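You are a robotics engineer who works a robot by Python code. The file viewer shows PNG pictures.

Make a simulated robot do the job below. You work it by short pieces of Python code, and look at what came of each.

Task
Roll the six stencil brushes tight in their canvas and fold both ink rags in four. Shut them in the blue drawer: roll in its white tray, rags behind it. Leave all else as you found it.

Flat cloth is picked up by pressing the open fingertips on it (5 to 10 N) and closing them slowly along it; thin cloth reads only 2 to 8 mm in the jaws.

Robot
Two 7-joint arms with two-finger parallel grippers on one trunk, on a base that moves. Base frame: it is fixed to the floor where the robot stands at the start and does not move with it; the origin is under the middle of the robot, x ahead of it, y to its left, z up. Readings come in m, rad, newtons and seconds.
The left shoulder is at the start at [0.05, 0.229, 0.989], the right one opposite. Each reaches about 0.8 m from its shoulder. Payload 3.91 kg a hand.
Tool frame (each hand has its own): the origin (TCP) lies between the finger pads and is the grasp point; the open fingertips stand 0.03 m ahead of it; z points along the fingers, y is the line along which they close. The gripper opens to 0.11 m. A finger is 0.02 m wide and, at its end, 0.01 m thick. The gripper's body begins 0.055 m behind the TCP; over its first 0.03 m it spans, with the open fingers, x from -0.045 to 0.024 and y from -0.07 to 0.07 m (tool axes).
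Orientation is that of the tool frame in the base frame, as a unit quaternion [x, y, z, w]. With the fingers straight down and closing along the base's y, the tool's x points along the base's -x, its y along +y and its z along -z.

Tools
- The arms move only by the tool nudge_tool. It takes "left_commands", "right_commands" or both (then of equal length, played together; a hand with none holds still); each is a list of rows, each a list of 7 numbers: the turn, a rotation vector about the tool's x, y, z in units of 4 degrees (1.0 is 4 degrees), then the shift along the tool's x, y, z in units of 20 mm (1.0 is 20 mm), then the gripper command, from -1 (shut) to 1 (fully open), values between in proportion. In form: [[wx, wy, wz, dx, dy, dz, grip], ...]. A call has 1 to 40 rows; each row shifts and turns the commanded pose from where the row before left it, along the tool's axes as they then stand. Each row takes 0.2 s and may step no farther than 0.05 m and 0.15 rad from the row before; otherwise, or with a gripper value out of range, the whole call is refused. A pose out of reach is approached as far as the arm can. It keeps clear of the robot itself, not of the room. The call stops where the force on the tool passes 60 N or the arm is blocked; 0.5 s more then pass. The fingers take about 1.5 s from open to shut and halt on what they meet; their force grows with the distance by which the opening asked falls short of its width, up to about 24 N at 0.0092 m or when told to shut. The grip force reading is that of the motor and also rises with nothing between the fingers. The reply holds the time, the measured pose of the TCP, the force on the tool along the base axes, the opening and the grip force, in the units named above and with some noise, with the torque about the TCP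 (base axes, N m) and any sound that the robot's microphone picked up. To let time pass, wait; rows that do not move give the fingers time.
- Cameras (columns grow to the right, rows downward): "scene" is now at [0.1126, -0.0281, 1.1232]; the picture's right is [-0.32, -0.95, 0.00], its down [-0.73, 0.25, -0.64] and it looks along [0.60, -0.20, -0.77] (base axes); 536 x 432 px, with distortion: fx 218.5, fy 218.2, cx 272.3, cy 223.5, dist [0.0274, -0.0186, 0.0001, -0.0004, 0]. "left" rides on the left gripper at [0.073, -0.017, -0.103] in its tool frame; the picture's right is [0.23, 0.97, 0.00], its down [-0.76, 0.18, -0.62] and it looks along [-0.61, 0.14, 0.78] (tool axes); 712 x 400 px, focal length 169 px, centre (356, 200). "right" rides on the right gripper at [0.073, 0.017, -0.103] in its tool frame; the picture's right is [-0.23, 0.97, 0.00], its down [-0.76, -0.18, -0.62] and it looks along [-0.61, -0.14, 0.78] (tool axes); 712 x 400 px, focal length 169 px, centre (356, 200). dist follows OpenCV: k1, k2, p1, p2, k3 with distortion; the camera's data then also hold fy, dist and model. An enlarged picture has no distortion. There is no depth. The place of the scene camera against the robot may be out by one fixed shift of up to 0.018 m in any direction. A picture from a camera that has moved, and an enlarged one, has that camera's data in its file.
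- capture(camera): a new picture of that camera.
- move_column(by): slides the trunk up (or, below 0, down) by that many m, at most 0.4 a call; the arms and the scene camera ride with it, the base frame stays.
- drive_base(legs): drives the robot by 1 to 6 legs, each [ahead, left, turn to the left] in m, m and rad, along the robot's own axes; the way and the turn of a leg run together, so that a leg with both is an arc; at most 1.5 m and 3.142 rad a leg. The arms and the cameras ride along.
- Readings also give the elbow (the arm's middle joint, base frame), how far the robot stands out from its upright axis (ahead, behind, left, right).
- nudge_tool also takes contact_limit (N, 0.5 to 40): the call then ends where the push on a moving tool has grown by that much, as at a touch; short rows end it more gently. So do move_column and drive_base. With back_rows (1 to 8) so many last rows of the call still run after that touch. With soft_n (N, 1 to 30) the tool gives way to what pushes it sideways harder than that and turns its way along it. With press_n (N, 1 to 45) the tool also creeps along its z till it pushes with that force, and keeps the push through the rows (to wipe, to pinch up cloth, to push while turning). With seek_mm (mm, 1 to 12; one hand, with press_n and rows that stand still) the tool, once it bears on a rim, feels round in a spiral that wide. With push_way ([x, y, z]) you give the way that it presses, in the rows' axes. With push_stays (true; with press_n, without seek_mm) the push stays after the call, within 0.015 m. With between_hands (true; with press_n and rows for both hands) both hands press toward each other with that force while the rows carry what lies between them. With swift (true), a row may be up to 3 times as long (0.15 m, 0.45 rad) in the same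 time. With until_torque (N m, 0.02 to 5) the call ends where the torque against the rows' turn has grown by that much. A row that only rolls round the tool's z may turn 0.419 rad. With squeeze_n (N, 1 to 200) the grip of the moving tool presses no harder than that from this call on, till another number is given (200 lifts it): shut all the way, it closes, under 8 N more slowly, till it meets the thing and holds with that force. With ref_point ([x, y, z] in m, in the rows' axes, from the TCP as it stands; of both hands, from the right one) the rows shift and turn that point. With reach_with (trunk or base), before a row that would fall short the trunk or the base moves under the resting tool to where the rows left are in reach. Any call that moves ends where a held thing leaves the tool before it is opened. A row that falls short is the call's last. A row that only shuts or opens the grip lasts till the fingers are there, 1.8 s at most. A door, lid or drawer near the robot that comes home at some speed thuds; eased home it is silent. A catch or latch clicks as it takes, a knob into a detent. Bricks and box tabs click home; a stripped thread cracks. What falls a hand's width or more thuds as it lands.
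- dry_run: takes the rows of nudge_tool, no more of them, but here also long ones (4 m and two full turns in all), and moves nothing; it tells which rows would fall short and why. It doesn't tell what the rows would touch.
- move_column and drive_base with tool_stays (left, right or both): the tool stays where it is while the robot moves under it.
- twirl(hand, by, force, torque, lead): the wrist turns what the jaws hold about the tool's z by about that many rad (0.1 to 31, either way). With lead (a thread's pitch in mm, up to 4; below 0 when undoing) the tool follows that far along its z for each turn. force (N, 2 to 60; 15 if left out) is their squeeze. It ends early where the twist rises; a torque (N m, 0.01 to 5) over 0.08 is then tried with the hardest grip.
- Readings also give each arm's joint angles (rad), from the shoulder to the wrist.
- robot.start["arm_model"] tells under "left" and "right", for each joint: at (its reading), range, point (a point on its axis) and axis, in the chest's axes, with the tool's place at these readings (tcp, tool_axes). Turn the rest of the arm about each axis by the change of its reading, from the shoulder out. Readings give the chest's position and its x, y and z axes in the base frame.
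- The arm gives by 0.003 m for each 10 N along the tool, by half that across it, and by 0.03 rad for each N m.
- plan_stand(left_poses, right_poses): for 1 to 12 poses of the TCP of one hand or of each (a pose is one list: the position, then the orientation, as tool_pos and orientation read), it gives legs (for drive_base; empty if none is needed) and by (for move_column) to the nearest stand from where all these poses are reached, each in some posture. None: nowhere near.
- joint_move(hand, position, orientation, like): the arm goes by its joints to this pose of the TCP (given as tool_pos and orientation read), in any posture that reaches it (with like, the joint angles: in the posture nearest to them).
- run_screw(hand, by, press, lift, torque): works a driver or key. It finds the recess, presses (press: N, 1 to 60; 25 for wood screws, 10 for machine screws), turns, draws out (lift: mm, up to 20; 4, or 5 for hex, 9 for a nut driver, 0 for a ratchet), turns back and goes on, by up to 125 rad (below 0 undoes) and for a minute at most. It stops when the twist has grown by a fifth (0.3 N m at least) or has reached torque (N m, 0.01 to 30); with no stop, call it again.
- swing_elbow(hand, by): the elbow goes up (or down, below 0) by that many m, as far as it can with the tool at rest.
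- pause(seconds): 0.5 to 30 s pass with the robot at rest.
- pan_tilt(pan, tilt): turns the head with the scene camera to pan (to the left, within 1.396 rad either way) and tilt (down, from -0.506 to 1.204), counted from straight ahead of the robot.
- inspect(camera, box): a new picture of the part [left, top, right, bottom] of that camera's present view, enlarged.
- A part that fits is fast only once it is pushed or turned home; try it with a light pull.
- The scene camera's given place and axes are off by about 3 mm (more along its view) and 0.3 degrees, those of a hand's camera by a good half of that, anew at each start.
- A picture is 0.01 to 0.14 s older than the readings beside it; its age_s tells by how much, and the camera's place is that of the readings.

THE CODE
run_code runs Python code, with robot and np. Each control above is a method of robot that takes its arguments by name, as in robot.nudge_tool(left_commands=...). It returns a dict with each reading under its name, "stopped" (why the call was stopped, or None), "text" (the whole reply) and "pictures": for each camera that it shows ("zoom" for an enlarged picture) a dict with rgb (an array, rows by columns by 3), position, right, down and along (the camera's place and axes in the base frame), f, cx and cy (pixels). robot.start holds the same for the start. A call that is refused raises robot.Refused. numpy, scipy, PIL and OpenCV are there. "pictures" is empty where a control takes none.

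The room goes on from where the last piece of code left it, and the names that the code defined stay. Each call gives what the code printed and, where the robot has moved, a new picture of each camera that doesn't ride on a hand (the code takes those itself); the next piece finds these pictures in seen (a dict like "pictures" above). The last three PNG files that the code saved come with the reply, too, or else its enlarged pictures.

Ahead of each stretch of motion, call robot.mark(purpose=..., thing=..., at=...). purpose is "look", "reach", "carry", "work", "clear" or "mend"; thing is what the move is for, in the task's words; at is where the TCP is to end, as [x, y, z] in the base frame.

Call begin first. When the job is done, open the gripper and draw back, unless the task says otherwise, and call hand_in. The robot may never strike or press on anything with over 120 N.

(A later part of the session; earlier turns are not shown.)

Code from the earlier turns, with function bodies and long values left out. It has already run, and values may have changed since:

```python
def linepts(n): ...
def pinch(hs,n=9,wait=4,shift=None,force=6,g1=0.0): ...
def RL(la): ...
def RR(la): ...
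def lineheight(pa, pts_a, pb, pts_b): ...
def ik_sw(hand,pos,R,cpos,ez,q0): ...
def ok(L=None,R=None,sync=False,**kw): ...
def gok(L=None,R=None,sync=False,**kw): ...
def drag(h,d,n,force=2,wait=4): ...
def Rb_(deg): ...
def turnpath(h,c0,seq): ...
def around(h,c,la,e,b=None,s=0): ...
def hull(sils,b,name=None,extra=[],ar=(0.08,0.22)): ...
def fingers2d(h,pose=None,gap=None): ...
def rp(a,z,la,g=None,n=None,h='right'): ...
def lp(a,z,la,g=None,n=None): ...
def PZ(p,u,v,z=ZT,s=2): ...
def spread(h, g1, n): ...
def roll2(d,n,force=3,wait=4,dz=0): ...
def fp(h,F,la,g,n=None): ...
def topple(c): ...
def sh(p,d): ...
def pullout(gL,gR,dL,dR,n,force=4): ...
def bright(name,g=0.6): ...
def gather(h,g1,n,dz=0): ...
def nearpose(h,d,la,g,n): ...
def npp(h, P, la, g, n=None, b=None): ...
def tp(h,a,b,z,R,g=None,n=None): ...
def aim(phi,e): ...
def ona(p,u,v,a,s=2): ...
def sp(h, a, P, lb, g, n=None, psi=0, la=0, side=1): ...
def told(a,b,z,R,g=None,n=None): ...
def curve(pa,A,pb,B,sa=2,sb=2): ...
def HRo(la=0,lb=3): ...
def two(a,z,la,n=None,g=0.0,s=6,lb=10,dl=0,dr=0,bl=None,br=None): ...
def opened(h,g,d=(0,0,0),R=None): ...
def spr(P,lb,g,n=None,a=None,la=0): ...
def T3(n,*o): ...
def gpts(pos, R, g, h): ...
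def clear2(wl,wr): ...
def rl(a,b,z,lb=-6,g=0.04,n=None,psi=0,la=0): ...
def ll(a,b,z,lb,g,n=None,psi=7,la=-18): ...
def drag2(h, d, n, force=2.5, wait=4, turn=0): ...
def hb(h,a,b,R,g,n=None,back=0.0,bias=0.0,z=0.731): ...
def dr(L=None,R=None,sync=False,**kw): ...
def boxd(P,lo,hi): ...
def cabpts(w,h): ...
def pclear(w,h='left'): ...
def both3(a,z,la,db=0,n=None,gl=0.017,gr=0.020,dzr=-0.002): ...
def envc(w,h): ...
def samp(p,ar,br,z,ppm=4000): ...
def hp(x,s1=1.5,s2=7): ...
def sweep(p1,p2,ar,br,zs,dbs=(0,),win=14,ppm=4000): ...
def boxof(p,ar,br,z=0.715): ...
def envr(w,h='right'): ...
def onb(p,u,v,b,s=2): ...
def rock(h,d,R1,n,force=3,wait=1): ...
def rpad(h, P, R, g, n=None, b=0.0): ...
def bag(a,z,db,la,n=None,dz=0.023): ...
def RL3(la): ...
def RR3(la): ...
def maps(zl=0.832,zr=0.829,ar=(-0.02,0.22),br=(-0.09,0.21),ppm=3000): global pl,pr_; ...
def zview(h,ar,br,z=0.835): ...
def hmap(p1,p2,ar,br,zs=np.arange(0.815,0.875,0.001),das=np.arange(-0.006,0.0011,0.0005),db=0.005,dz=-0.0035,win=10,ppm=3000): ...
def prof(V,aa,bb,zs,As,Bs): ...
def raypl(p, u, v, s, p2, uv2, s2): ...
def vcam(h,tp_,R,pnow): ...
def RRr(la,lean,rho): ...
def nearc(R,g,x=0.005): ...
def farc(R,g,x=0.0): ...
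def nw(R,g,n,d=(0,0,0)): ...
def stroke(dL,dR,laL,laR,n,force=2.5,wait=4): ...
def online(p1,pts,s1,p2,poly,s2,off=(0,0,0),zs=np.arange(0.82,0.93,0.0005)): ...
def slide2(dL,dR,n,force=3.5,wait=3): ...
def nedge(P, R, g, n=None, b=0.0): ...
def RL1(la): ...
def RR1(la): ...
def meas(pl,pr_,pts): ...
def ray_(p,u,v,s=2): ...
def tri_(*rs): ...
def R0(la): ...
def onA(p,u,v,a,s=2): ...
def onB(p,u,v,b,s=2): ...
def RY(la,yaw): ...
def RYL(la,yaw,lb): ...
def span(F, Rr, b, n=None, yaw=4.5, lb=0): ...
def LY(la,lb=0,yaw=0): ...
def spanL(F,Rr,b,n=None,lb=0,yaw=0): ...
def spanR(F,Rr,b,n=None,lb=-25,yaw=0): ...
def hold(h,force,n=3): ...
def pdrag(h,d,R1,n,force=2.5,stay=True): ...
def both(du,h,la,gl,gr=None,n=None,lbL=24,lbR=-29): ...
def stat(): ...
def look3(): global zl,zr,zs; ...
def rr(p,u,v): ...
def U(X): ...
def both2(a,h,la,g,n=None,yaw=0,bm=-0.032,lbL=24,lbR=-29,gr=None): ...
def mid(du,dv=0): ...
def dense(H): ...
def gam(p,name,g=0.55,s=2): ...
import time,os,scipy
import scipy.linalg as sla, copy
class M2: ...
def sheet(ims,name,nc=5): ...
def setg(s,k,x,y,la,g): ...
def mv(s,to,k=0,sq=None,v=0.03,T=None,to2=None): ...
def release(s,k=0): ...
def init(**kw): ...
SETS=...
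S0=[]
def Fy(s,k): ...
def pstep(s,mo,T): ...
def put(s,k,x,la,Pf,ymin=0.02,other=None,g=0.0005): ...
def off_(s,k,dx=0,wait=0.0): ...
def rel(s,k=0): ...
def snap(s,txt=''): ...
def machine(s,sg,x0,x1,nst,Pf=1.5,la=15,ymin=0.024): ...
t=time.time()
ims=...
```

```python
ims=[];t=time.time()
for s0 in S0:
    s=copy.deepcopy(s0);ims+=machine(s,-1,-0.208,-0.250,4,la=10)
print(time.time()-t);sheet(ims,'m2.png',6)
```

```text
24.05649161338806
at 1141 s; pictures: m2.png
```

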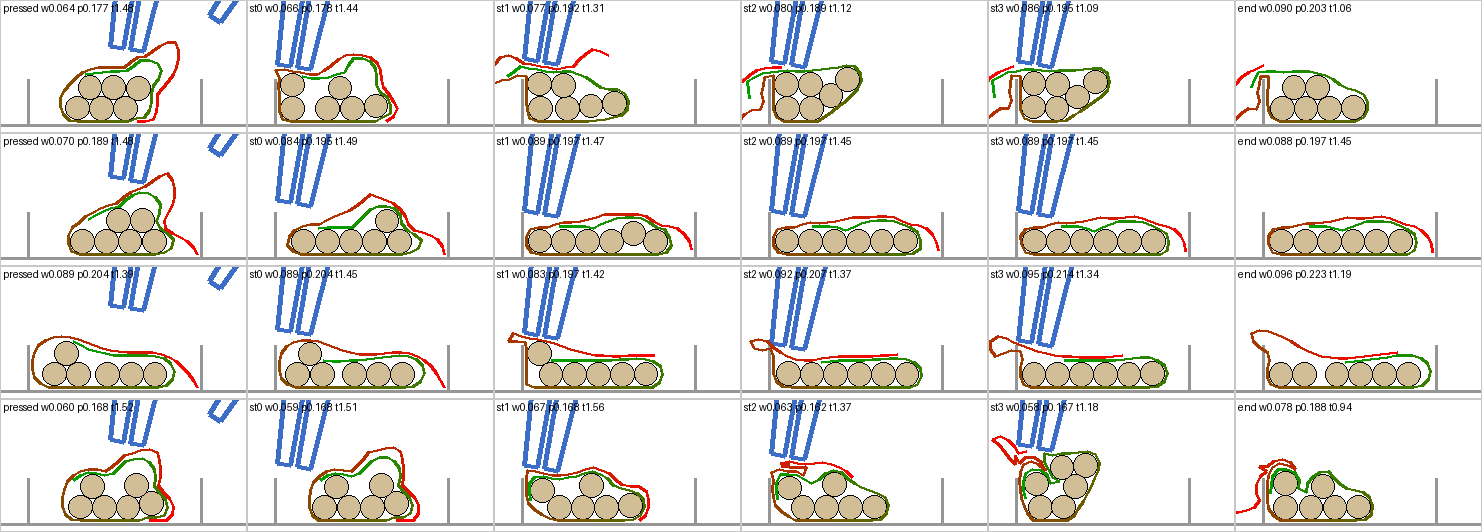

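```python
def flat(kw,h0,gap=0.008,x=-0.236,walls=True):
    s=M2(**kw);d=0.0126;y=0.0102
    discs=np.array([[x,y],[x+d,y],[x+2*d+gap,y],[x+3*d+gap,y],[x+1.5*d+gap/2,y+np.sqrt(max(1e-8,d*d-(d/2+gap/2)**2))],[x+2.5*d+gap,y+0.0109]])
    if not walls: s.tray(0.25);s.P[s.n+6:]=s.K
    s.build(discs,discs[5],np.array(h0),0.5);s.G=[None,None];setg(s,0,0.3,0.3,0,0.001);setg(s,1,0.4,0.3,0,0.001);s.setk();s.P[s.n+6:]=s.K
    mv(s,s.G[0],T=1.0);return s
def place(s,k,x,y,la,g): setg(s,k,x,y,la,g);s.setk();s.P[s.n+6:]=s.K
ims=[];t=time.time()
for kw in SETS:
    s=flat(kw,(-0.222,0.03),x=-0.238);ims.append(snap(s,'start'))
    xs=s.P[:s.n,0];c=(xs.min()+xs.max())/2;g=np.ptp(xs)+0.006;s.tray(0.25);s.P[s.n+6:]=s.K
    place(s,0,c,0.04,0,g);mv(s,(c,0.0045,0,g),v=0.05);mv(s,(c,0.0045,0,0.045));ims.append(snap(s,'sweep'));mv(s,(c,0.0045,0,0.032),sq=4,T=1.0);ims.append(snap(s,'sweep'))
    mv(s,(c,0.0055,0,0.07));ims.append(snap(s,'open'));off_(s,0,wait=1.5);ims.append(snap(s,'end'))
print(time.time()-t);sheet(ims,'m.png',5)
```

```text
6.719015598297119
at 1141 s; pictures: m.png
```

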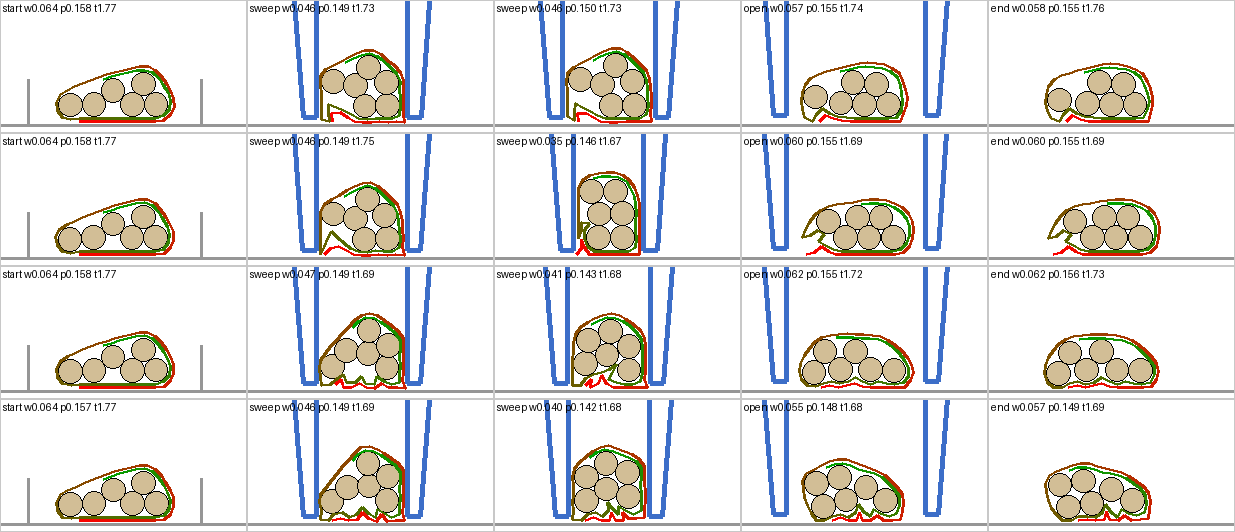

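```python
def init(**kw):
    cr=kw.pop('crest',0.0158);h0=kw.pop('h0',(-0.224,0.026));a0f=kw.pop('a0f',0.5);s=M2(**kw);d=0.0126;y=0.0102
    discs=np.array([[-0.2235,y],[-0.2235+d,y],[-0.2235+2*d,y],[-0.2235+d/2,y+0.0109],[-0.2235+1.5*d,y+0.0109],[-0.2235+2*d+0.0015,y+0.0226]])+[0,0.02]
    u=np.array([np.sin(np.radians(31)),np.cos(np.radians(31))]);tp_=discs[5]-0.003*u
    s.build(discs,tp_+cr*u,np.array(h0)+[0,0.02],a0f);s.G=[None,None];setg(s,0,tp_[0]+0.001,tp_[1]+0.001,31,0.030);setg(s,1,0.3,0.3,0,0.001);s.setk();s.P[s.n+6:]=s.K
    fr=np.where(np.hypot(*(s.P[:s.n]-(tp_+(cr+0.007)*u)).T)<0.006)[0];X0=s.P[fr].copy();m0=s.m.copy();s.m[:2*s.n]*=1e-2;s.m[2*fr]=s.m[2*fr+1]=0.01
    for i in range(70):
        setg(s,0,tp_[0]+0.001*(1-i/69),tp_[1]+0.001*(1-i/69),31,0.030-0.0122*i/69);s.step();s.P[s.n:s.n+6]=discs;s.v[2*s.n:]=0;s.P[fr]=X0;s.v[2*fr]=s.v[2*fr+1]=0
    s.m=m0;g=0.0178
    mv(s,(tp_[0],tp_[1],31,g),T=0.3);mv(s,(-0.212,0.045,40,g),T=0.5);s.hang=s.draw(ppm=1900,txt='hang')
    mv(s,(-0.212,0.030,40,g));mv(s,(-0.199,0.0275,31,g));return s
SETS=[dict(BW=8e-6,ky=60,mcc=0.4,mf=0.4,mcb=0.4,mbb=0.3),dict(BW=3e-6,ky=100,mcc=0.3,mf=0.35,mcb=0.3,mbb=0.2),dict(BW=5e-6,ky=200,mcc=0.7,mf=0.4,mcb=0.6,mbb=0.4),dict(BW=3e-6,ky=60,mcc=0.7,mf=0.7,mcb=0.7,mbb=0.3)]
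S0=[];ims=[];t=time.time()
for kw in SETS:
    s=init(**kw);S0.append(copy.deepcopy(s));ims+=[s.hang,snap(s,'now')];release(s);ims.append(snap(s,'rel'))
print(time.time()-t);sheet(ims,'m.png',6)
```

```text
6.862602949142456
at 1141 s; pictures: m.png
```

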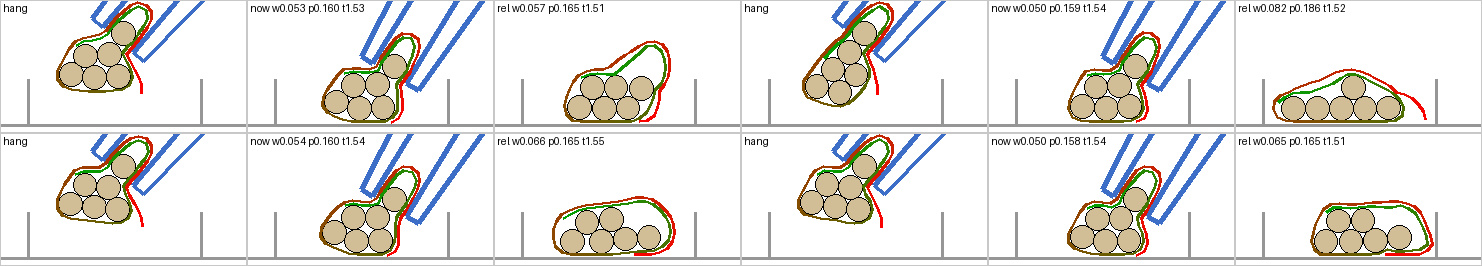

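```python
def init2(kw,curl=0,h0=(-0.224,0.026),cr=0.0158):
    s=M2(**kw);d=0.0126;y=0.0102
    discs=np.array([[-0.2235,y],[-0.2235+d,y],[-0.2235+2*d,y],[-0.2235+d/2,y+0.0109],[-0.2235+1.5*d,y+0.0109],[-0.2235+2*d+0.0015,y+0.0226]])+[0,0.02]
    u=np.array([np.sin(np.radians(31)),np.cos(np.radians(31))]);tp_=discs[5]-0.003*u
    s.build(discs,tp_+cr*u,np.array(h0)+[0,0.02],0.5);s.a0[-3:-1]=curl/2;s.a0[-1]=0;s.G=[None,None];setg(s,0,tp_[0]+0.001,tp_[1]+0.001,31,0.030);setg(s,1,0.3,0.3,0,0.001);s.setk();s.P[s.n+6:]=s.K
    fr=np.where(np.hypot(*(s.P[:s.n]-(tp_+(cr+0.007)*u)).T)<0.006)[0];X0=s.P[fr].copy();m0=s.m.copy();s.m[:2*s.n]*=1e-2;s.m[2*fr]=s.m[2*fr+1]=0.01
    for i in range(70):
        setg(s,0,tp_[0]+0.001*(1-i/69),tp_[1]+0.001*(1-i/69),31,0.030-0.0122*i/69);s.step();s.P[s.n:s.n+6]=discs;s.v[2*s.n:]=0;s.P[fr]=X0;s.v[2*fr]=s.v[2*fr+1]=0
        s.a0[-3:-1]=curl/2;s.a0[-1]=0;s.a0[-6:-3]=0
    s.m=m0;g=0.0178
    mv(s,(tp_[0],tp_[1],31,g),T=0.3);mv(s,(-0.212,0.045,40,g),T=0.5);s.hang=s.draw(ppm=1900,txt='hang')
    mv(s,(-0.212,0.030,40,g));mv(s,(-0.199,0.0275,31,g));return s
S1=S0+[init2(SETS[0],1.3,(-0.216,0.031)),init2(SETS[1],1.3,(-0.216,0.031)),init2(SETS[2],1.3,(-0.216,0.031)),init2(dict(SETS[1],mf=0.25,mcc=0.25),0.3,(-0.224,0.026))]
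def xmax(yr,la,wall=-0.170):
    """rearmost place of the rear pad tip with the finger's back clear of the rim"""
    t=np.radians(la);oc=np.array([0.010*np.cos(t),yr-0.010*np.sin(t)-0.004]);rise=max(0,0.024-oc[1])
    return wall-oc[0]-max(0,rise*np.tan(t))-(0.005/np.cos(t) if rise/np.cos(t)>0.021 else 0)
def rp(xr,yr,la,g):
    t=np.radians(la);return (xr-g/2*np.cos(t),yr+g/2*np.sin(t),la,g)
def run(s0,W,pics=None,v=0.04):
    s=copy.deepcopy(s0);fm=0
    for i,(xr,yr,la,g) in enumerate(W):
        mv(s,rp(min(xr,xmax(yr,la)),yr,la,g),v=v);fm=max(fm,abs(Fy(s,0)))
        if pics is not None and i in pics[1]: pics[0].append(snap(s,'w%d F%.0f'%(i,Fy(s,0))))
    x,y,la,g=s.G[0];mv(s,(x,y+0.035,la,g),v=0.06);place(s,0,0.3,0.3,0,0.001);mv(s,s.G[0],T=0.8)
    if pics is not None: pics[0].append(snap(s,'end'))
    return s.meas(),fm
x,y,la,g=S1[0].G[0];print('rear pad now',x+g/2*np.cos(np.radians(la)),y-g/2*np.sin(np.radians(la)),xmax(0.023,31),xmax(0.015,15),xmax(0.008,0))
ims=[];t=time.time()
WA=[(0,0.019,25,0.0178),(0,0.016,20,0.04),(0,0.010,10,0.062),(0,0.007,0,0.064),(-0.195,0.007,0,0.038),(0,0.008,0,0.066)]
for s0 in S1:
    ims.append(snap(s0,'now'));run(s0,WA,(ims,[0,1,3,4]))
print(time.time()-t);sheet(ims,'m.png',6)
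```

```text
rear pad now -0.1913712110237512 0.022916161133300517 -0.18467063706729114 -0.18383610130570543 -0.18000000000000002
10.575520515441895
at 1141 s; pictures: m.png
```

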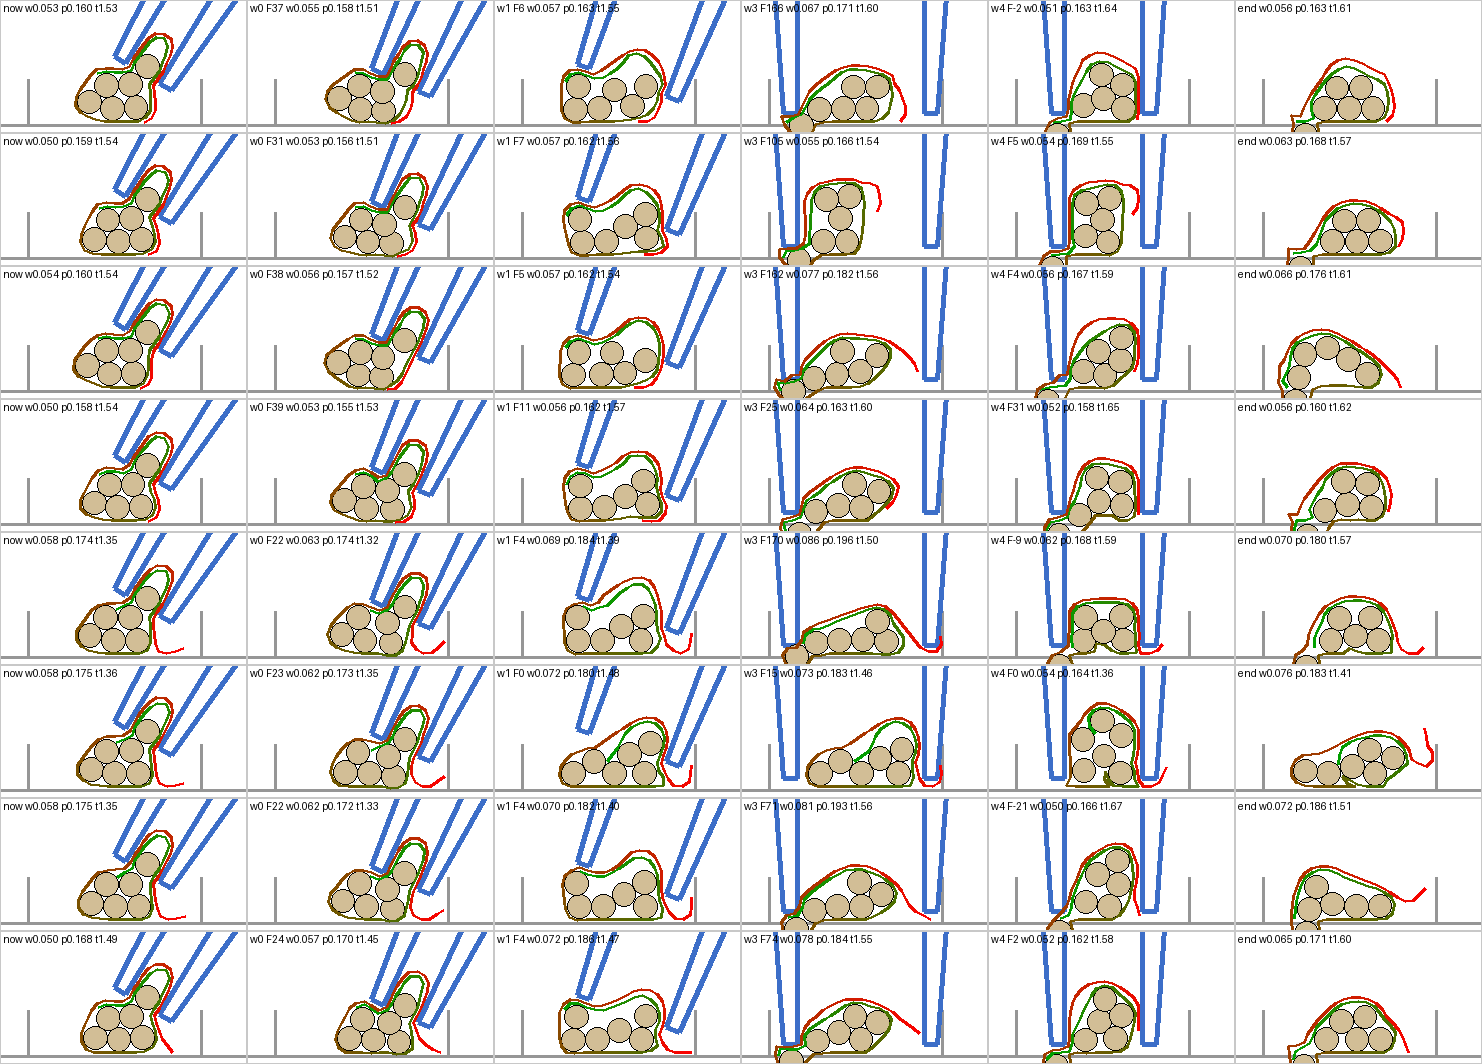

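```python
def xlim(y,la,g,wall=-0.170):
    t=np.radians(la);yr=y-g/2*np.sin(t);oy=yr-0.010*np.sin(t)-0.004;low=min(oy,yr-0.004)
    if low>0.0245: return 1.0
    if la<0: return wall-0.010*np.cos(t)-g/2*np.cos(t)+min(0.02,0*low)
    return xmax(yr,la,wall)-g/2*np.cos(t)
def fp(xf,yf,la,g):
    t=np.radians(la);return (xf+g/2*np.cos(t),yf-g/2*np.sin(t),la,g)
def mva(s,to,v=0.04,Fm=3.0,lim=True):
    a=np.array(s.nom,float);b=np.array(to,float);n=int(max(np.hypot(*(b-a)[:2]),abs(b[2]-a[2])*0.0005,abs(b[3]-a[3])*0.6)/v/0.01)+1
    for i in range(1,n+1):
        p=a+(b-a)*i/n;s.dy=max(0,s.dy+np.clip((Fy(s,0)-Fm)*5e-5,-2e-4,4e-4));p[1]+=s.dy
        if lim: p[0]=min(p[0],max(xlim(p[1],p[2],p[3]),s.G[0][0]-0.0005))
        setg(s,0,*p);s.step()
    s.nom=list(b)
def run(s0,W,pics=None,v=0.04,Fm=3.0,up=(0,0.035),lim=True):
    s=copy.deepcopy(s0);s.nom=list(s.G[0]);s.dy=0
    for i,w in enumerate(W):
        mva(s,w,v,Fm,lim)
        if pics is not None and i in pics[1]: pics[0].append(snap(s,'w%d F%.0f'%(i,Fy(s,0))))
    x,y,la,g=s.G[0];mv(s,(x+up[0],y+up[1],la,g),v=0.07);place(s,0,0.3,0.3,0,0.001);mv(s,s.G[0],T=0.7)
    if pics is not None: pics[0].append(snap(s,'end'))
    return s
ims=[];t=time.time()
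WB=[fp(-0.201,0.031,30,0.0178),fp(-0.203,0.032,20,0.026),fp(-0.203,0.031,-20,0.03),fp(-0.192,0.026,-25,0.03),fp(-0.182,0.024,-25,0.03)]
for s0 in S1: run(s0,WB,(ims,[0,1,2,3,4]))
print(time.time()-t);sheet(ims,'m.png',6)
```

```text
8.016926527023315
at 1141 s; pictures: m.png
```

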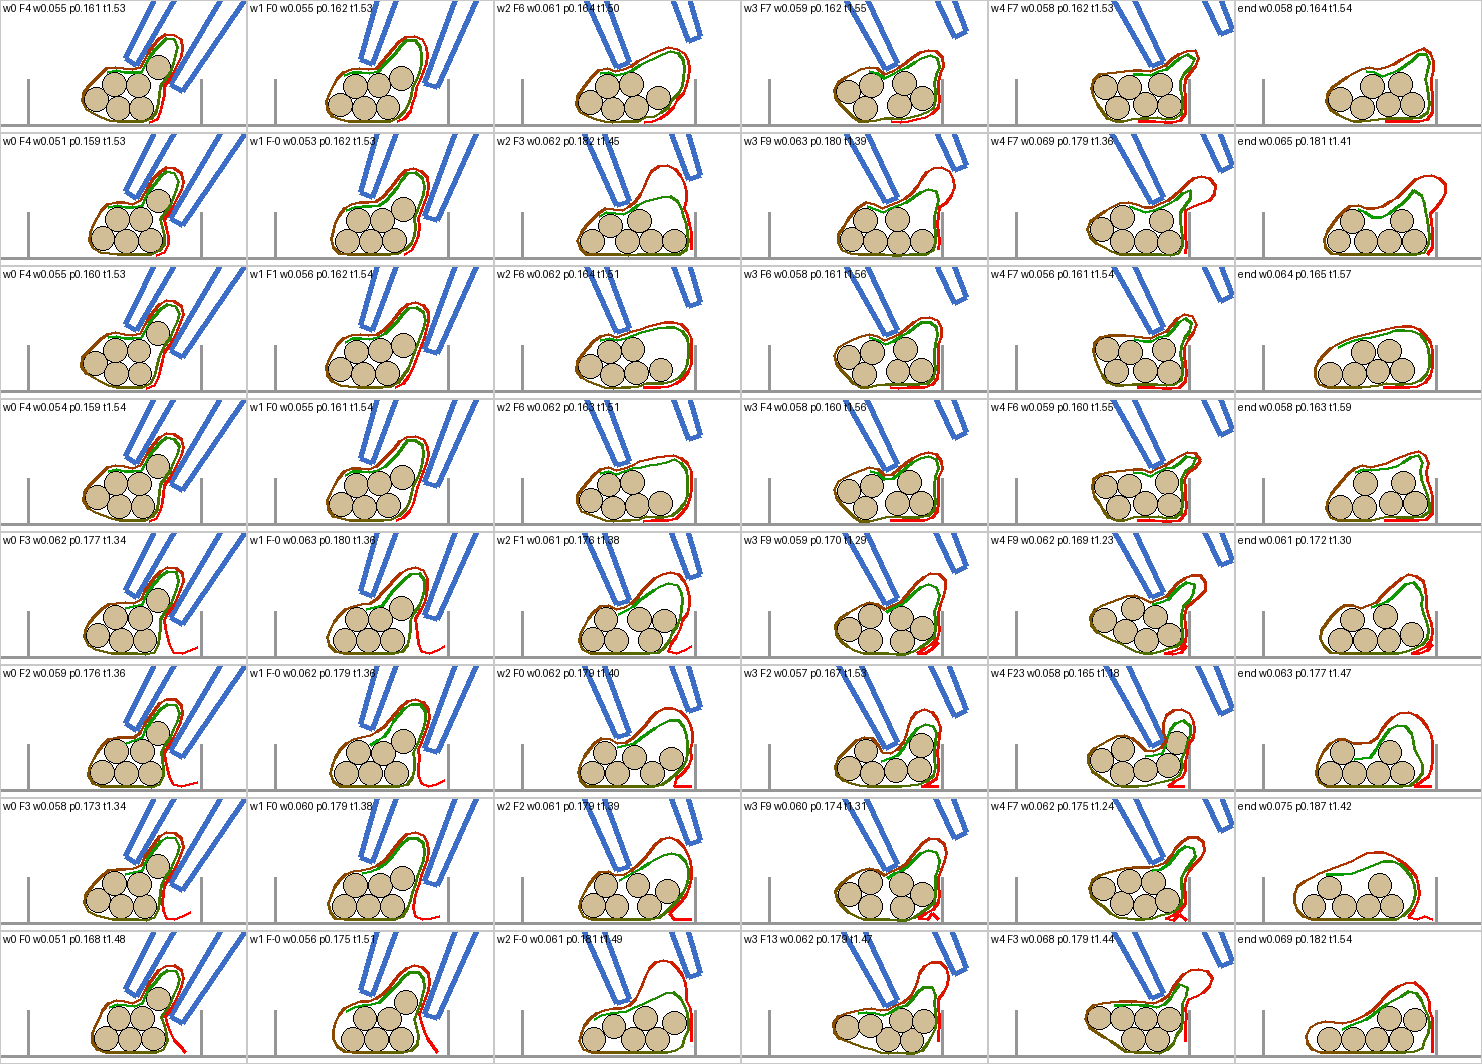

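```python
def score(s):
    m=s.meas();X=s.P[:s.n];c=s.P[s.n:s.n+6].mean(0);rad=np.hypot(*(X-c).T).max()
    return m['w'],m['per'],m['turns'],round(float(rad),3)
def rep(W,name='',pics=None,**kw):
    R=np.array([score(run(s0,W,pics,**kw)) for s0 in S1])
    print(name,'w',np.round(R[:,0]*1000).astype(int),'p',np.round(R[:,1]*1000).astype(int),'t %.2f'%R[:,2].mean(),'| mean w %.1f p %.0f r %.1f'%tuple(R[:,[0,1,3]].mean(0)*1000));return R
g0=0.0178
def cl(x,y,la): return (x,y,la,g0)
t=time.time()
def nudge_(xf,yf,x1,y1,x2,y2,la=-22,g=0.034):
    return [fp(xf-0.002,yf+0.002,25,0.030),fp(xf-0.002,yf+0.001,0,g),fp(xf,yf,la,g),fp(x1,y1,la,g),fp(x2,y2,la,g)]
rep([cl(-0.199,0.0275,31),(-0.199,0.0275,31,0.03)],'plain',up=(0.02,0.04))
rep(nudge_(-0.205,0.031,-0.193,0.026,-0.184,0.024),'nudge')
redo=[cl(-0.205,0.038,35),cl(-0.228,0.040,38),cl(-0.229,0.029,38),cl(-0.212,0.027,38)]
rep(redo+nudge_(-0.218,0.031,-0.200,0.026,-0.184,0.024),'redo212')
redo=[cl(-0.205,0.038,35),cl(-0.228,0.040,45),cl(-0.229,0.029,45),cl(-0.205,0.025,42)]
rep(redo+nudge_(-0.211,0.030,-0.198,0.026,-0.184,0.024),'redo205')
redo=[cl(-0.205,0.038,25),cl(-0.230,0.040,20),cl(-0.230,0.029,20),cl(-0.215,0.029,35)]
rep(redo+nudge_(-0.221,0.031,-0.200,0.026,-0.184,0.024),'redo215')
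print(time.time()-t)
```

```text
plain w [56 71 66 65 69 76 74 77] p [164 166 165 165 187 179 188 189] t 1.48 | mean w 69.2 p 175 r 40.1
nudge w [72 65 65 58 67 77 72 80] p [188 164 164 163 178 183 190 187] t 1.44 | mean w 69.7 p 177 r 37.1
redo212 w [67 71 69 63 70 78 71 70] p [164 171 168 165 173 192 173 180] t 1.47 | mean w 69.6 p 173 r 37.9
redo205 w [69 70 80 66 73 71 70 72] p [168 171 191 166 173 172 169 192] t 1.37 | mean w 71.5 p 175 r 39.9
redo215 w [63 64 65 61 74 72 69 72] p [162 167 165 163 177 171 169 185] t 1.45 | mean w 67.3 p 170 r 35.8
60.34769129753113
at 1141 s; pictures: none, as the robot has not moved
```

```python
def hang(kw,shift=0.0,curl=0.0,cr=0.0158,la=40):
    s=M2(**kw);d=0.0126;y=0.0102;H=0.05
    discs=np.array([[-0.2235,y],[-0.2235+d,y],[-0.2235+2*d,y],[-0.2235+d/2,y+0.0109],[-0.2235+1.5*d,y+0.0109],[-0.2235+2*d+0.0015,y+0.0226]])+[0,H]
    u=np.array([np.sin(np.radians(31)),np.cos(np.radians(31))]);tp_=discs[5]-0.003*u
    s.build(discs,tp_+cr*u,np.array([-0.224+0.77*shift,0.026+0.62*shift])+[0,H],0.5);s.G=[None,None];setg(s,0,tp_[0]+0.001,tp_[1]+0.001,31,0.030);setg(s,1,0.3,0.3,0,0.001);s.setk();s.P[s.n+6:]=s.K
    nt=int((0.018+shift)/s.l0)
    fr=np.where(np.hypot(*(s.P[:s.n]-(tp_+(cr+0.007)*u)).T)<0.006)[0];X0=s.P[fr].copy();m0=s.m.copy();s.m[:2*s.n]*=1e-2;s.m[2*fr]=s.m[2*fr+1]=0.01
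    for i in range(70):
        s.a0[-nt:]=0;s.a0[-3:-1]=curl/2
        setg(s,0,tp_[0]+0.001*(1-i/69),tp_[1]+0.001*(1-i/69),31,0.030-(0.0122+(0.0015 if shift>0.022 else 0))*i/69);s.step();s.P[s.n:s.n+6]=discs;s.v[2*s.n:]=0;s.P[fr]=X0;s.v[2*fr]=s.v[2*fr+1]=0
    s.m=m0;g=s.G[0][3]
    mv(s,(tp_[0],tp_[1],31,g),T=0.3);mv(s,(-0.222,0.068,la,g),T=0.6);s.g0=g;return s
SETS5=SETS[:3]+[dict(SETS[1],mf=0.25,mcc=0.25)]
HS={sh_:[hang(kw,sh_) for kw in SETS5] for sh_ in (0.012,0.03)}
def run2(s0,W,pics=None,up=(0,0.035),**kw):
    return run(s0,[(x,y,la,s0.g0 if g is None else g) for x,y,la,g in W],pics,up=up,**kw)
ims=[];t=time.time()
for sh_,y0 in ((0.012,0.041),(0.03,0.058)):
    for s0 in HS[sh_]:
        ims.append(s0.draw(ppm=1900,y1=0.065,txt='hang'))
        W=[(-0.230,y0,45,None),(-0.228,y0-0.006,45,None),(-0.215,0.032 if sh_<0.02 else 0.040,45,None),(-0.203,0.026,38,None),(-0.203,0.027,30,0.032)]
        run2(s0,W,(ims,[1,2,3]),up=(0.015,0.04))
print(time.time()-t);sheet(ims,'m.png',5)
```

```text
8.96052074432373
at 1141 s; pictures: m.png
```

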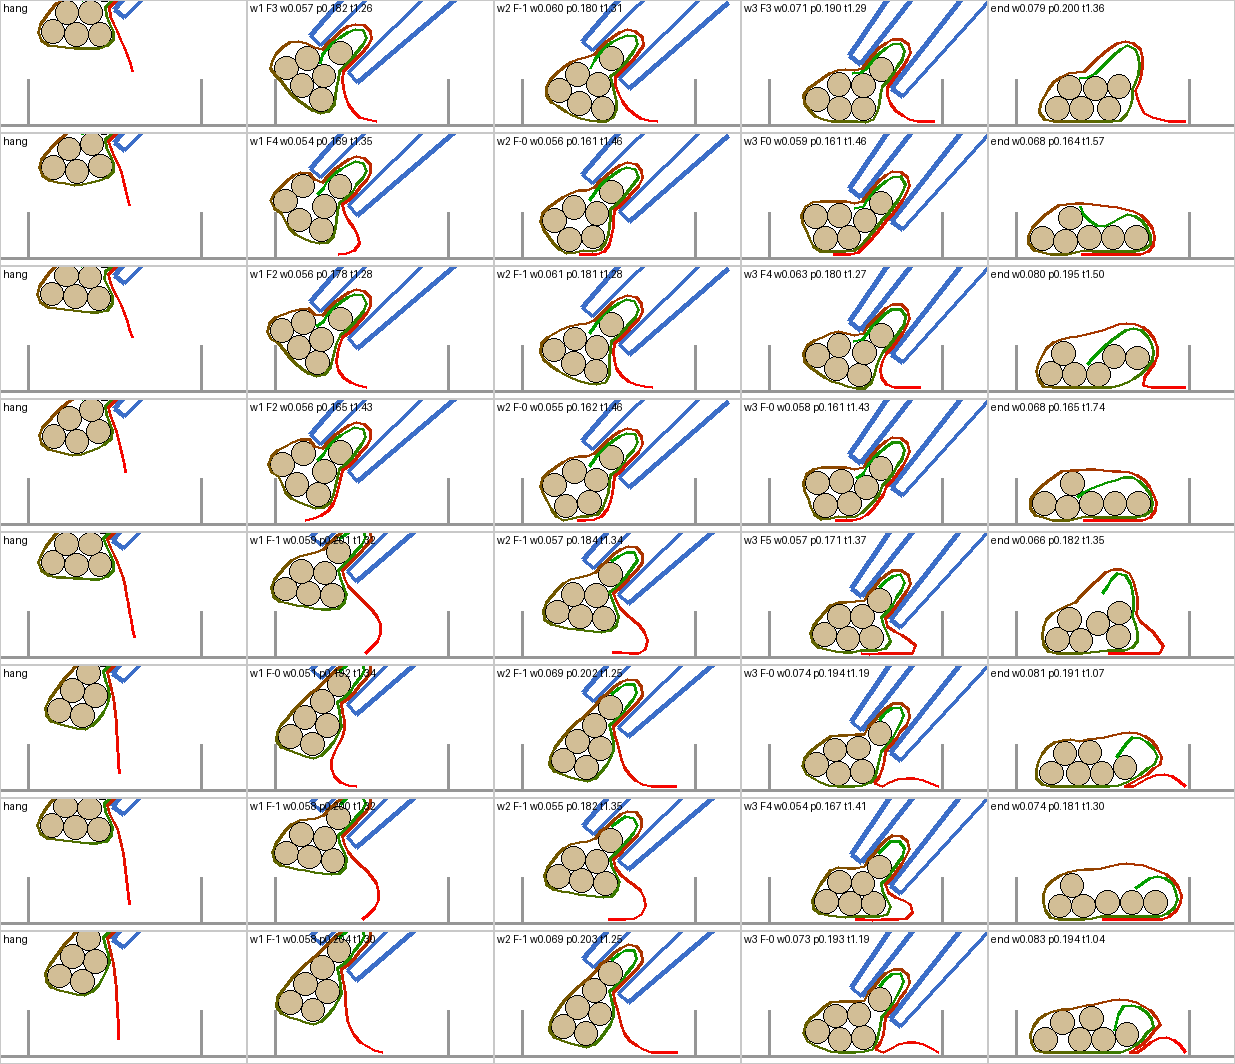

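```python
WB=[fp(-0.201,0.031,30,0.0178),fp(-0.203,0.032,20,0.030),fp(-0.203,0.031,-20,0.034),fp(-0.192,0.026,-25,0.034)]
S2=[run(s0,WB) for s0 in S1]
def tuck(s0,W,pics=None,**kw):
    s=copy.deepcopy(s0);place(s,0,*W[0]);return run(s,W[1:],pics,**kw)
ims=[];t=time.time()
WT=[rp(-0.190,0.055,0,0.064),rp(-0.190,0.036,0,0.064),rp(-0.181,0.028,0,0.068),rp(-0.181,0.006,0,0.068),rp(-0.205,0.006,0,0.040),rp(-0.181,0.009,0,0.066)]
for s0 in S2:
    ims.append(snap(s0,'rel'));tuck(s0,WT,(ims,[1,2,3,4]),Fm=6)
print(time.time()-t);sheet(ims,'m.png',6)
```

```text
9.377198457717896
at 1141 s; pictures: m.png
```

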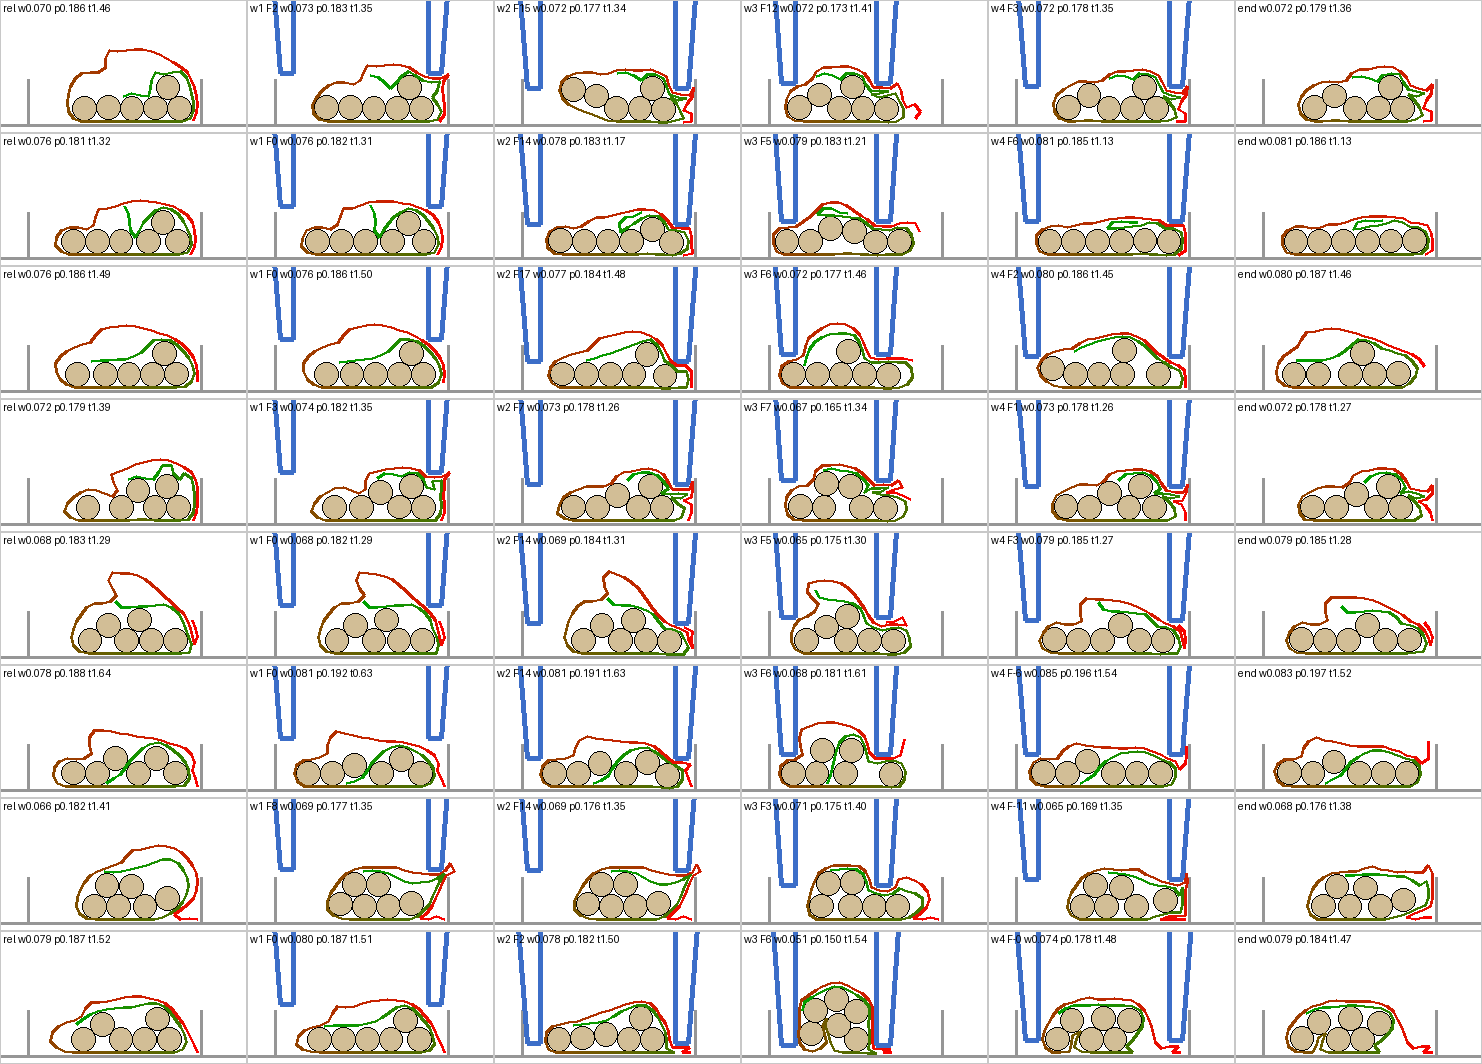

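```python
def run(s0,W,pics=None,v=0.04,Fm=3.0,up=None,lim=True):
    s=copy.deepcopy(s0);s.nom=list(s.G[0]);s.dy=0
    for i,w in enumerate(W):
        mva(s,w,v,Fm,lim)
        if pics is not None and i in pics[1]: pics[0].append(snap(s,'w%d F%.0f'%(i,Fy(s,0))))
    x,y,la,g=s.G[0];up=up or (0.035*np.sin(np.radians(la)),0.035*np.cos(np.radians(la)));mv(s,(x+up[0],y+up[1],la,g),v=0.04);place(s,0,0.3,0.3,0,0.001);mv(s,s.G[0],T=0.7)
    if pics is not None: pics[0].append(snap(s,'end'))
    return s
ims=[];t=time.time()
WD=[cl(-0.194,0.040,10),cl(-0.194,0.040,-20),cl(-0.196,0.029,-25),cl(-0.222,0.027,-30),rp(-0.214,0.032,-20,0.03),rp(-0.214,0.031,22,0.034),rp(-0.232,0.026,25,0.034)]
for s0 in S1: run(s0,WD,(ims,[2,3,4,5,6]),lim=False)
print(time.time()-t);sheet(ims,'m.png',6)
```

```text
12.960029602050781
at 1141 s; pictures: m.png
```

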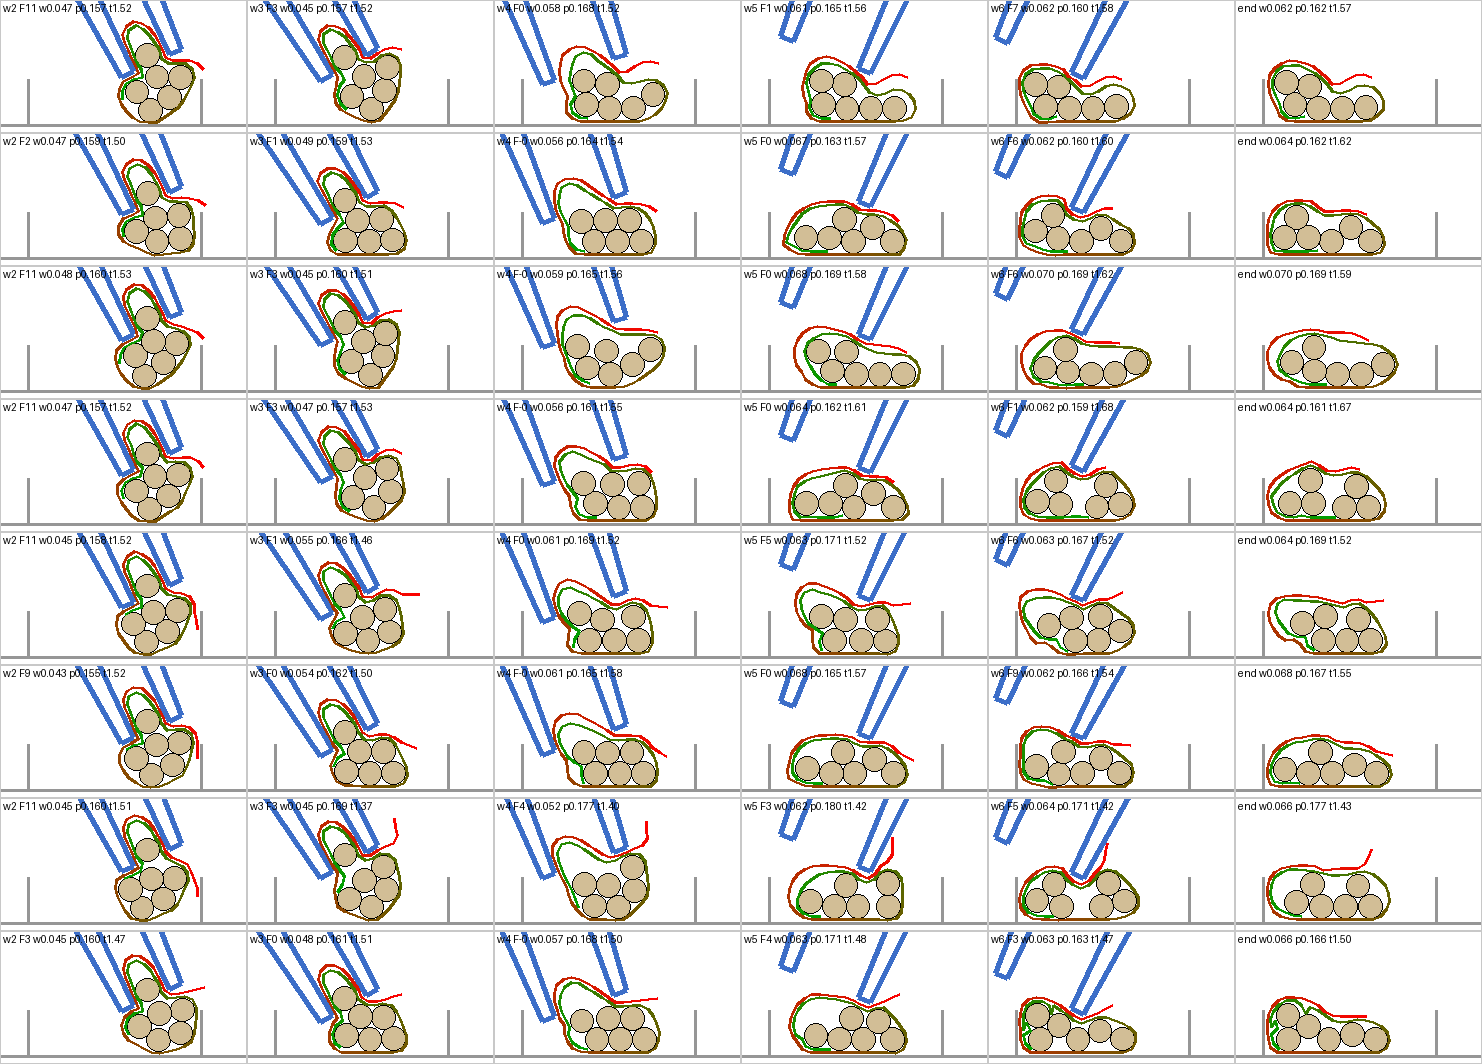

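```python
ims=[];t=time.time()
WD=[cl(-0.192,0.040,10),cl(-0.192,0.040,-20),cl(-0.193,0.029,-25),cl(-0.216,0.027,-30),rp(-0.208,0.032,-20,0.03),rp(-0.208,0.031,22,0.034),rp(-0.222,0.026,25,0.034)]
S3=[run(s0,WD,lim=False) for s0 in S1]
def sweep(s0,pics=None,gmin=0.036,roll=None,y=0.006,walls=False,sq=4):
    s=copy.deepcopy(s0);xs=s.P[:s.n,0];c=(xs.min()+xs.max())/2;g=np.ptp(xs)+0.004
    if not walls: s.tray(0.25);s.P[s.n+6:]=s.K
    place(s,0,c,0.04,0,g);mv(s,(c,y,0,g),v=0.05);mv(s,(c,y,0,gmin),sq=sq,T=2.0)
    if pics is not None: pics.append(snap(s,'sweep'))
    x,_,la,g=s.G[0]
    if roll:
        mv(s,(x+roll[0],y+g/2*np.sin(np.radians(abs(roll[1])))+roll[2],roll[1],g))
        if pics is not None: pics.append(snap(s,'roll'))
    x,y,la,g=s.G[0];mv(s,(x,y+0.004+0.012*np.sin(np.radians(abs(la))),la,0.064))
    if pics is not None: pics.append(snap(s,'open'))
    mv(s,(x+0.04*np.sin(np.radians(la)),y+0.04,la,0.066));place(s,0,0.3,0.3,0,0.001);mv(s,s.G[0],T=0.7)
    if pics is not None: pics.append(snap(s,'end'))
    return s
for s0 in S3:
    ims.append(snap(s0,'rel'));sweep(s0,ims)
    q=[];sweep(s0,q,roll=(-0.012,-30,0));ims+=q[1::2]
print(time.time()-t);sheet(ims,'m.png',6)
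```

```text
39.17829966545105
at 1141 s; pictures: m.png
```

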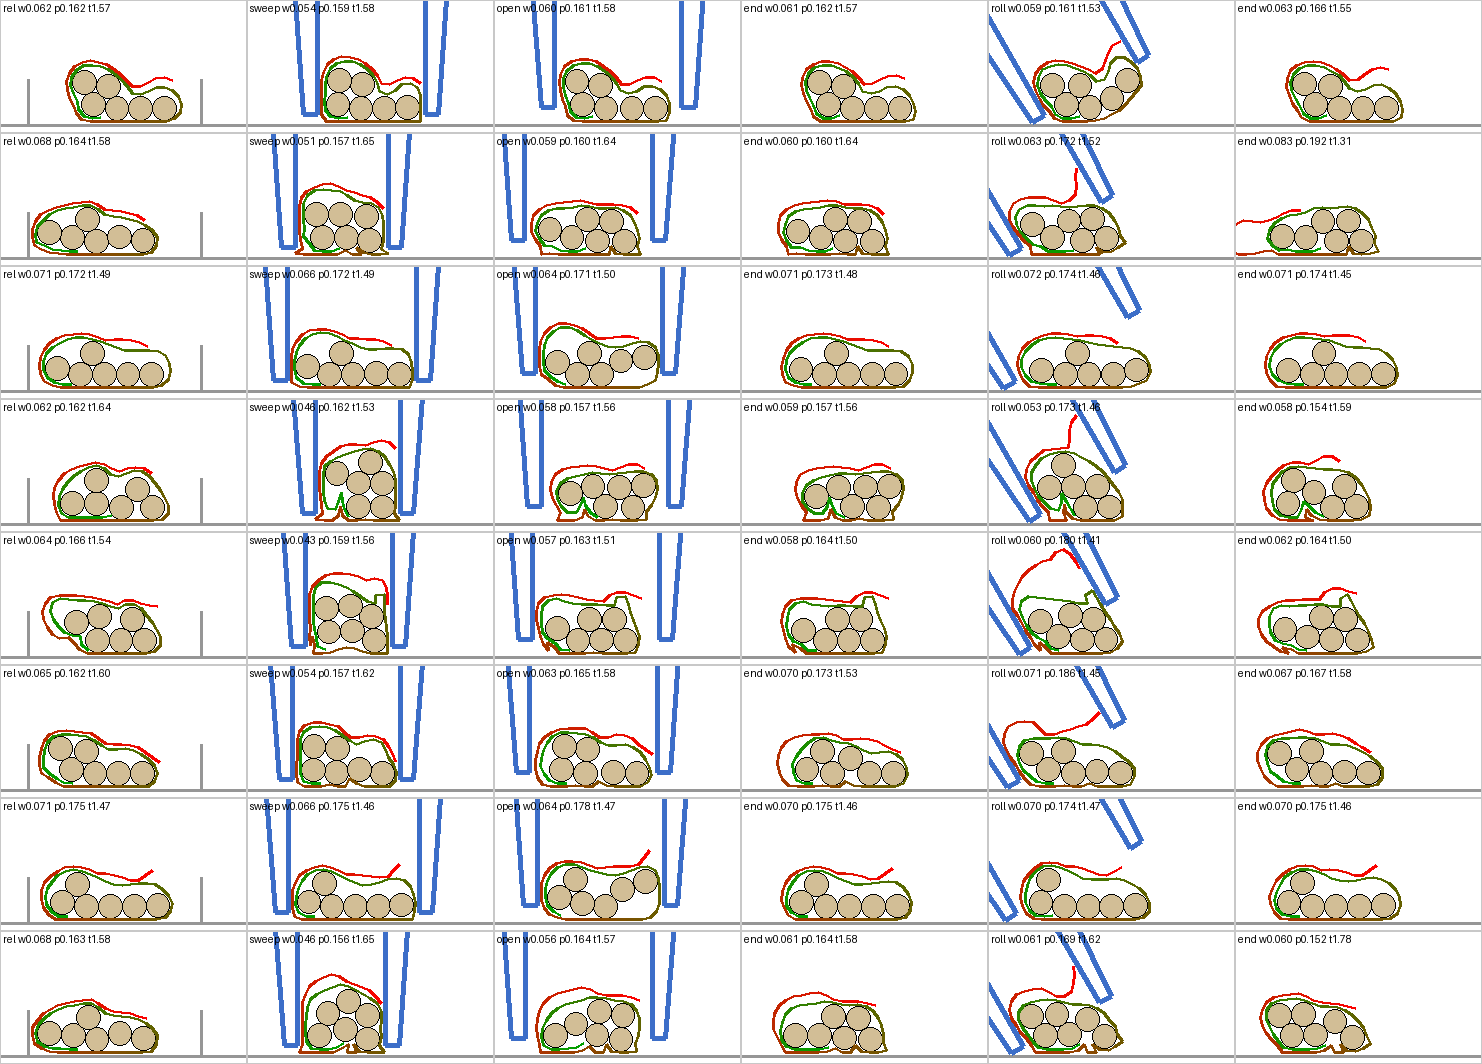

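```python
def openflap(s0):
    s=copy.deepcopy(s0);X=s.P[:s.n];low=np.where((X[:,1]<0.0022)&(np.arange(s.n)>s.n*0.4))[0];i0=low[np.argmin(X[low,0])]
    fw=s.K[4,0];path=np.array([X[i0],[fw+0.004,0.001],[fw+0.0025,0.02],[fw+0.001,0.0255],[fw-0.004,0.025],[fw-0.02,0.004],[fw-0.03,0.001],[fw-0.2,0.001]])
    if X[i0,0]<fw+0.006: path=np.delete(path,1,0)
    d=np.r_[0,np.cumsum(np.hypot(*np.diff(path,axis=0).T))];tt=np.arange(s.n-i0)*s.l0
    s.P[i0:s.n]=np.c_[np.interp(tt,d,path[:,0]),np.interp(tt,d,path[:,1])];s.a0[i0-1:]=s.ang(s.P)[0][i0-1:]*0.6;s.v[:]=0;mv(s,s.G[0],T=0.6);return s
def snapw(s,txt=''):
    D=s.P[s.n:s.n+6];return s.draw(x0=-0.29,x1=-0.155,ppm=1800,txt=txt+' packw %.3f'%(np.ptp(D[:,0])+0.0197))
ims=[];t=time.time()
for s0 in S3:
    s=copy.deepcopy(s0);s.tray(0.25);s.P[s.n+6:]=s.K;s.K[4:6]=[[-0.275,-0.001],[-0.275,0.023]];s.P[s.n+6:]=s.K;s=openflap(s);ims.append(snapw(s,'open'))
    D=s.P[s.n:s.n+6];xr=D[:,0].max()+0.011;xf=D[:,0].min()-0.013;g=xr-xf
    place(s,0,(xr+xf)/2,0.04,0,g);mv(s,((xr+xf)/2,0.007,0,g),v=0.05);mv(s,(xr-0.002-0.023,0.007,0,0.046));ims.append(snapw(s,'F%.0f'%s.F[1,0]));mv(s,(xr-0.002-0.017,0.007,0,0.034));ims.append(snapw(s,'F%.0f'%s.F[1,0]))
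    x=s.G[0][0];mv(s,(x-0.010,0.009,0,0.062));ims.append(snapw(s,'rel'));mv(s,(x-0.010,0.045,0,0.066));place(s,0,0.3,0.3,0,0.001);mv(s,s.G[0],T=0.8);ims.append(snapw(s,'end'))
print(time.time()-t);sheet(ims,'m.png',5)
```

```text
11.253917932510376
at 1141 s; pictures: m.png
```

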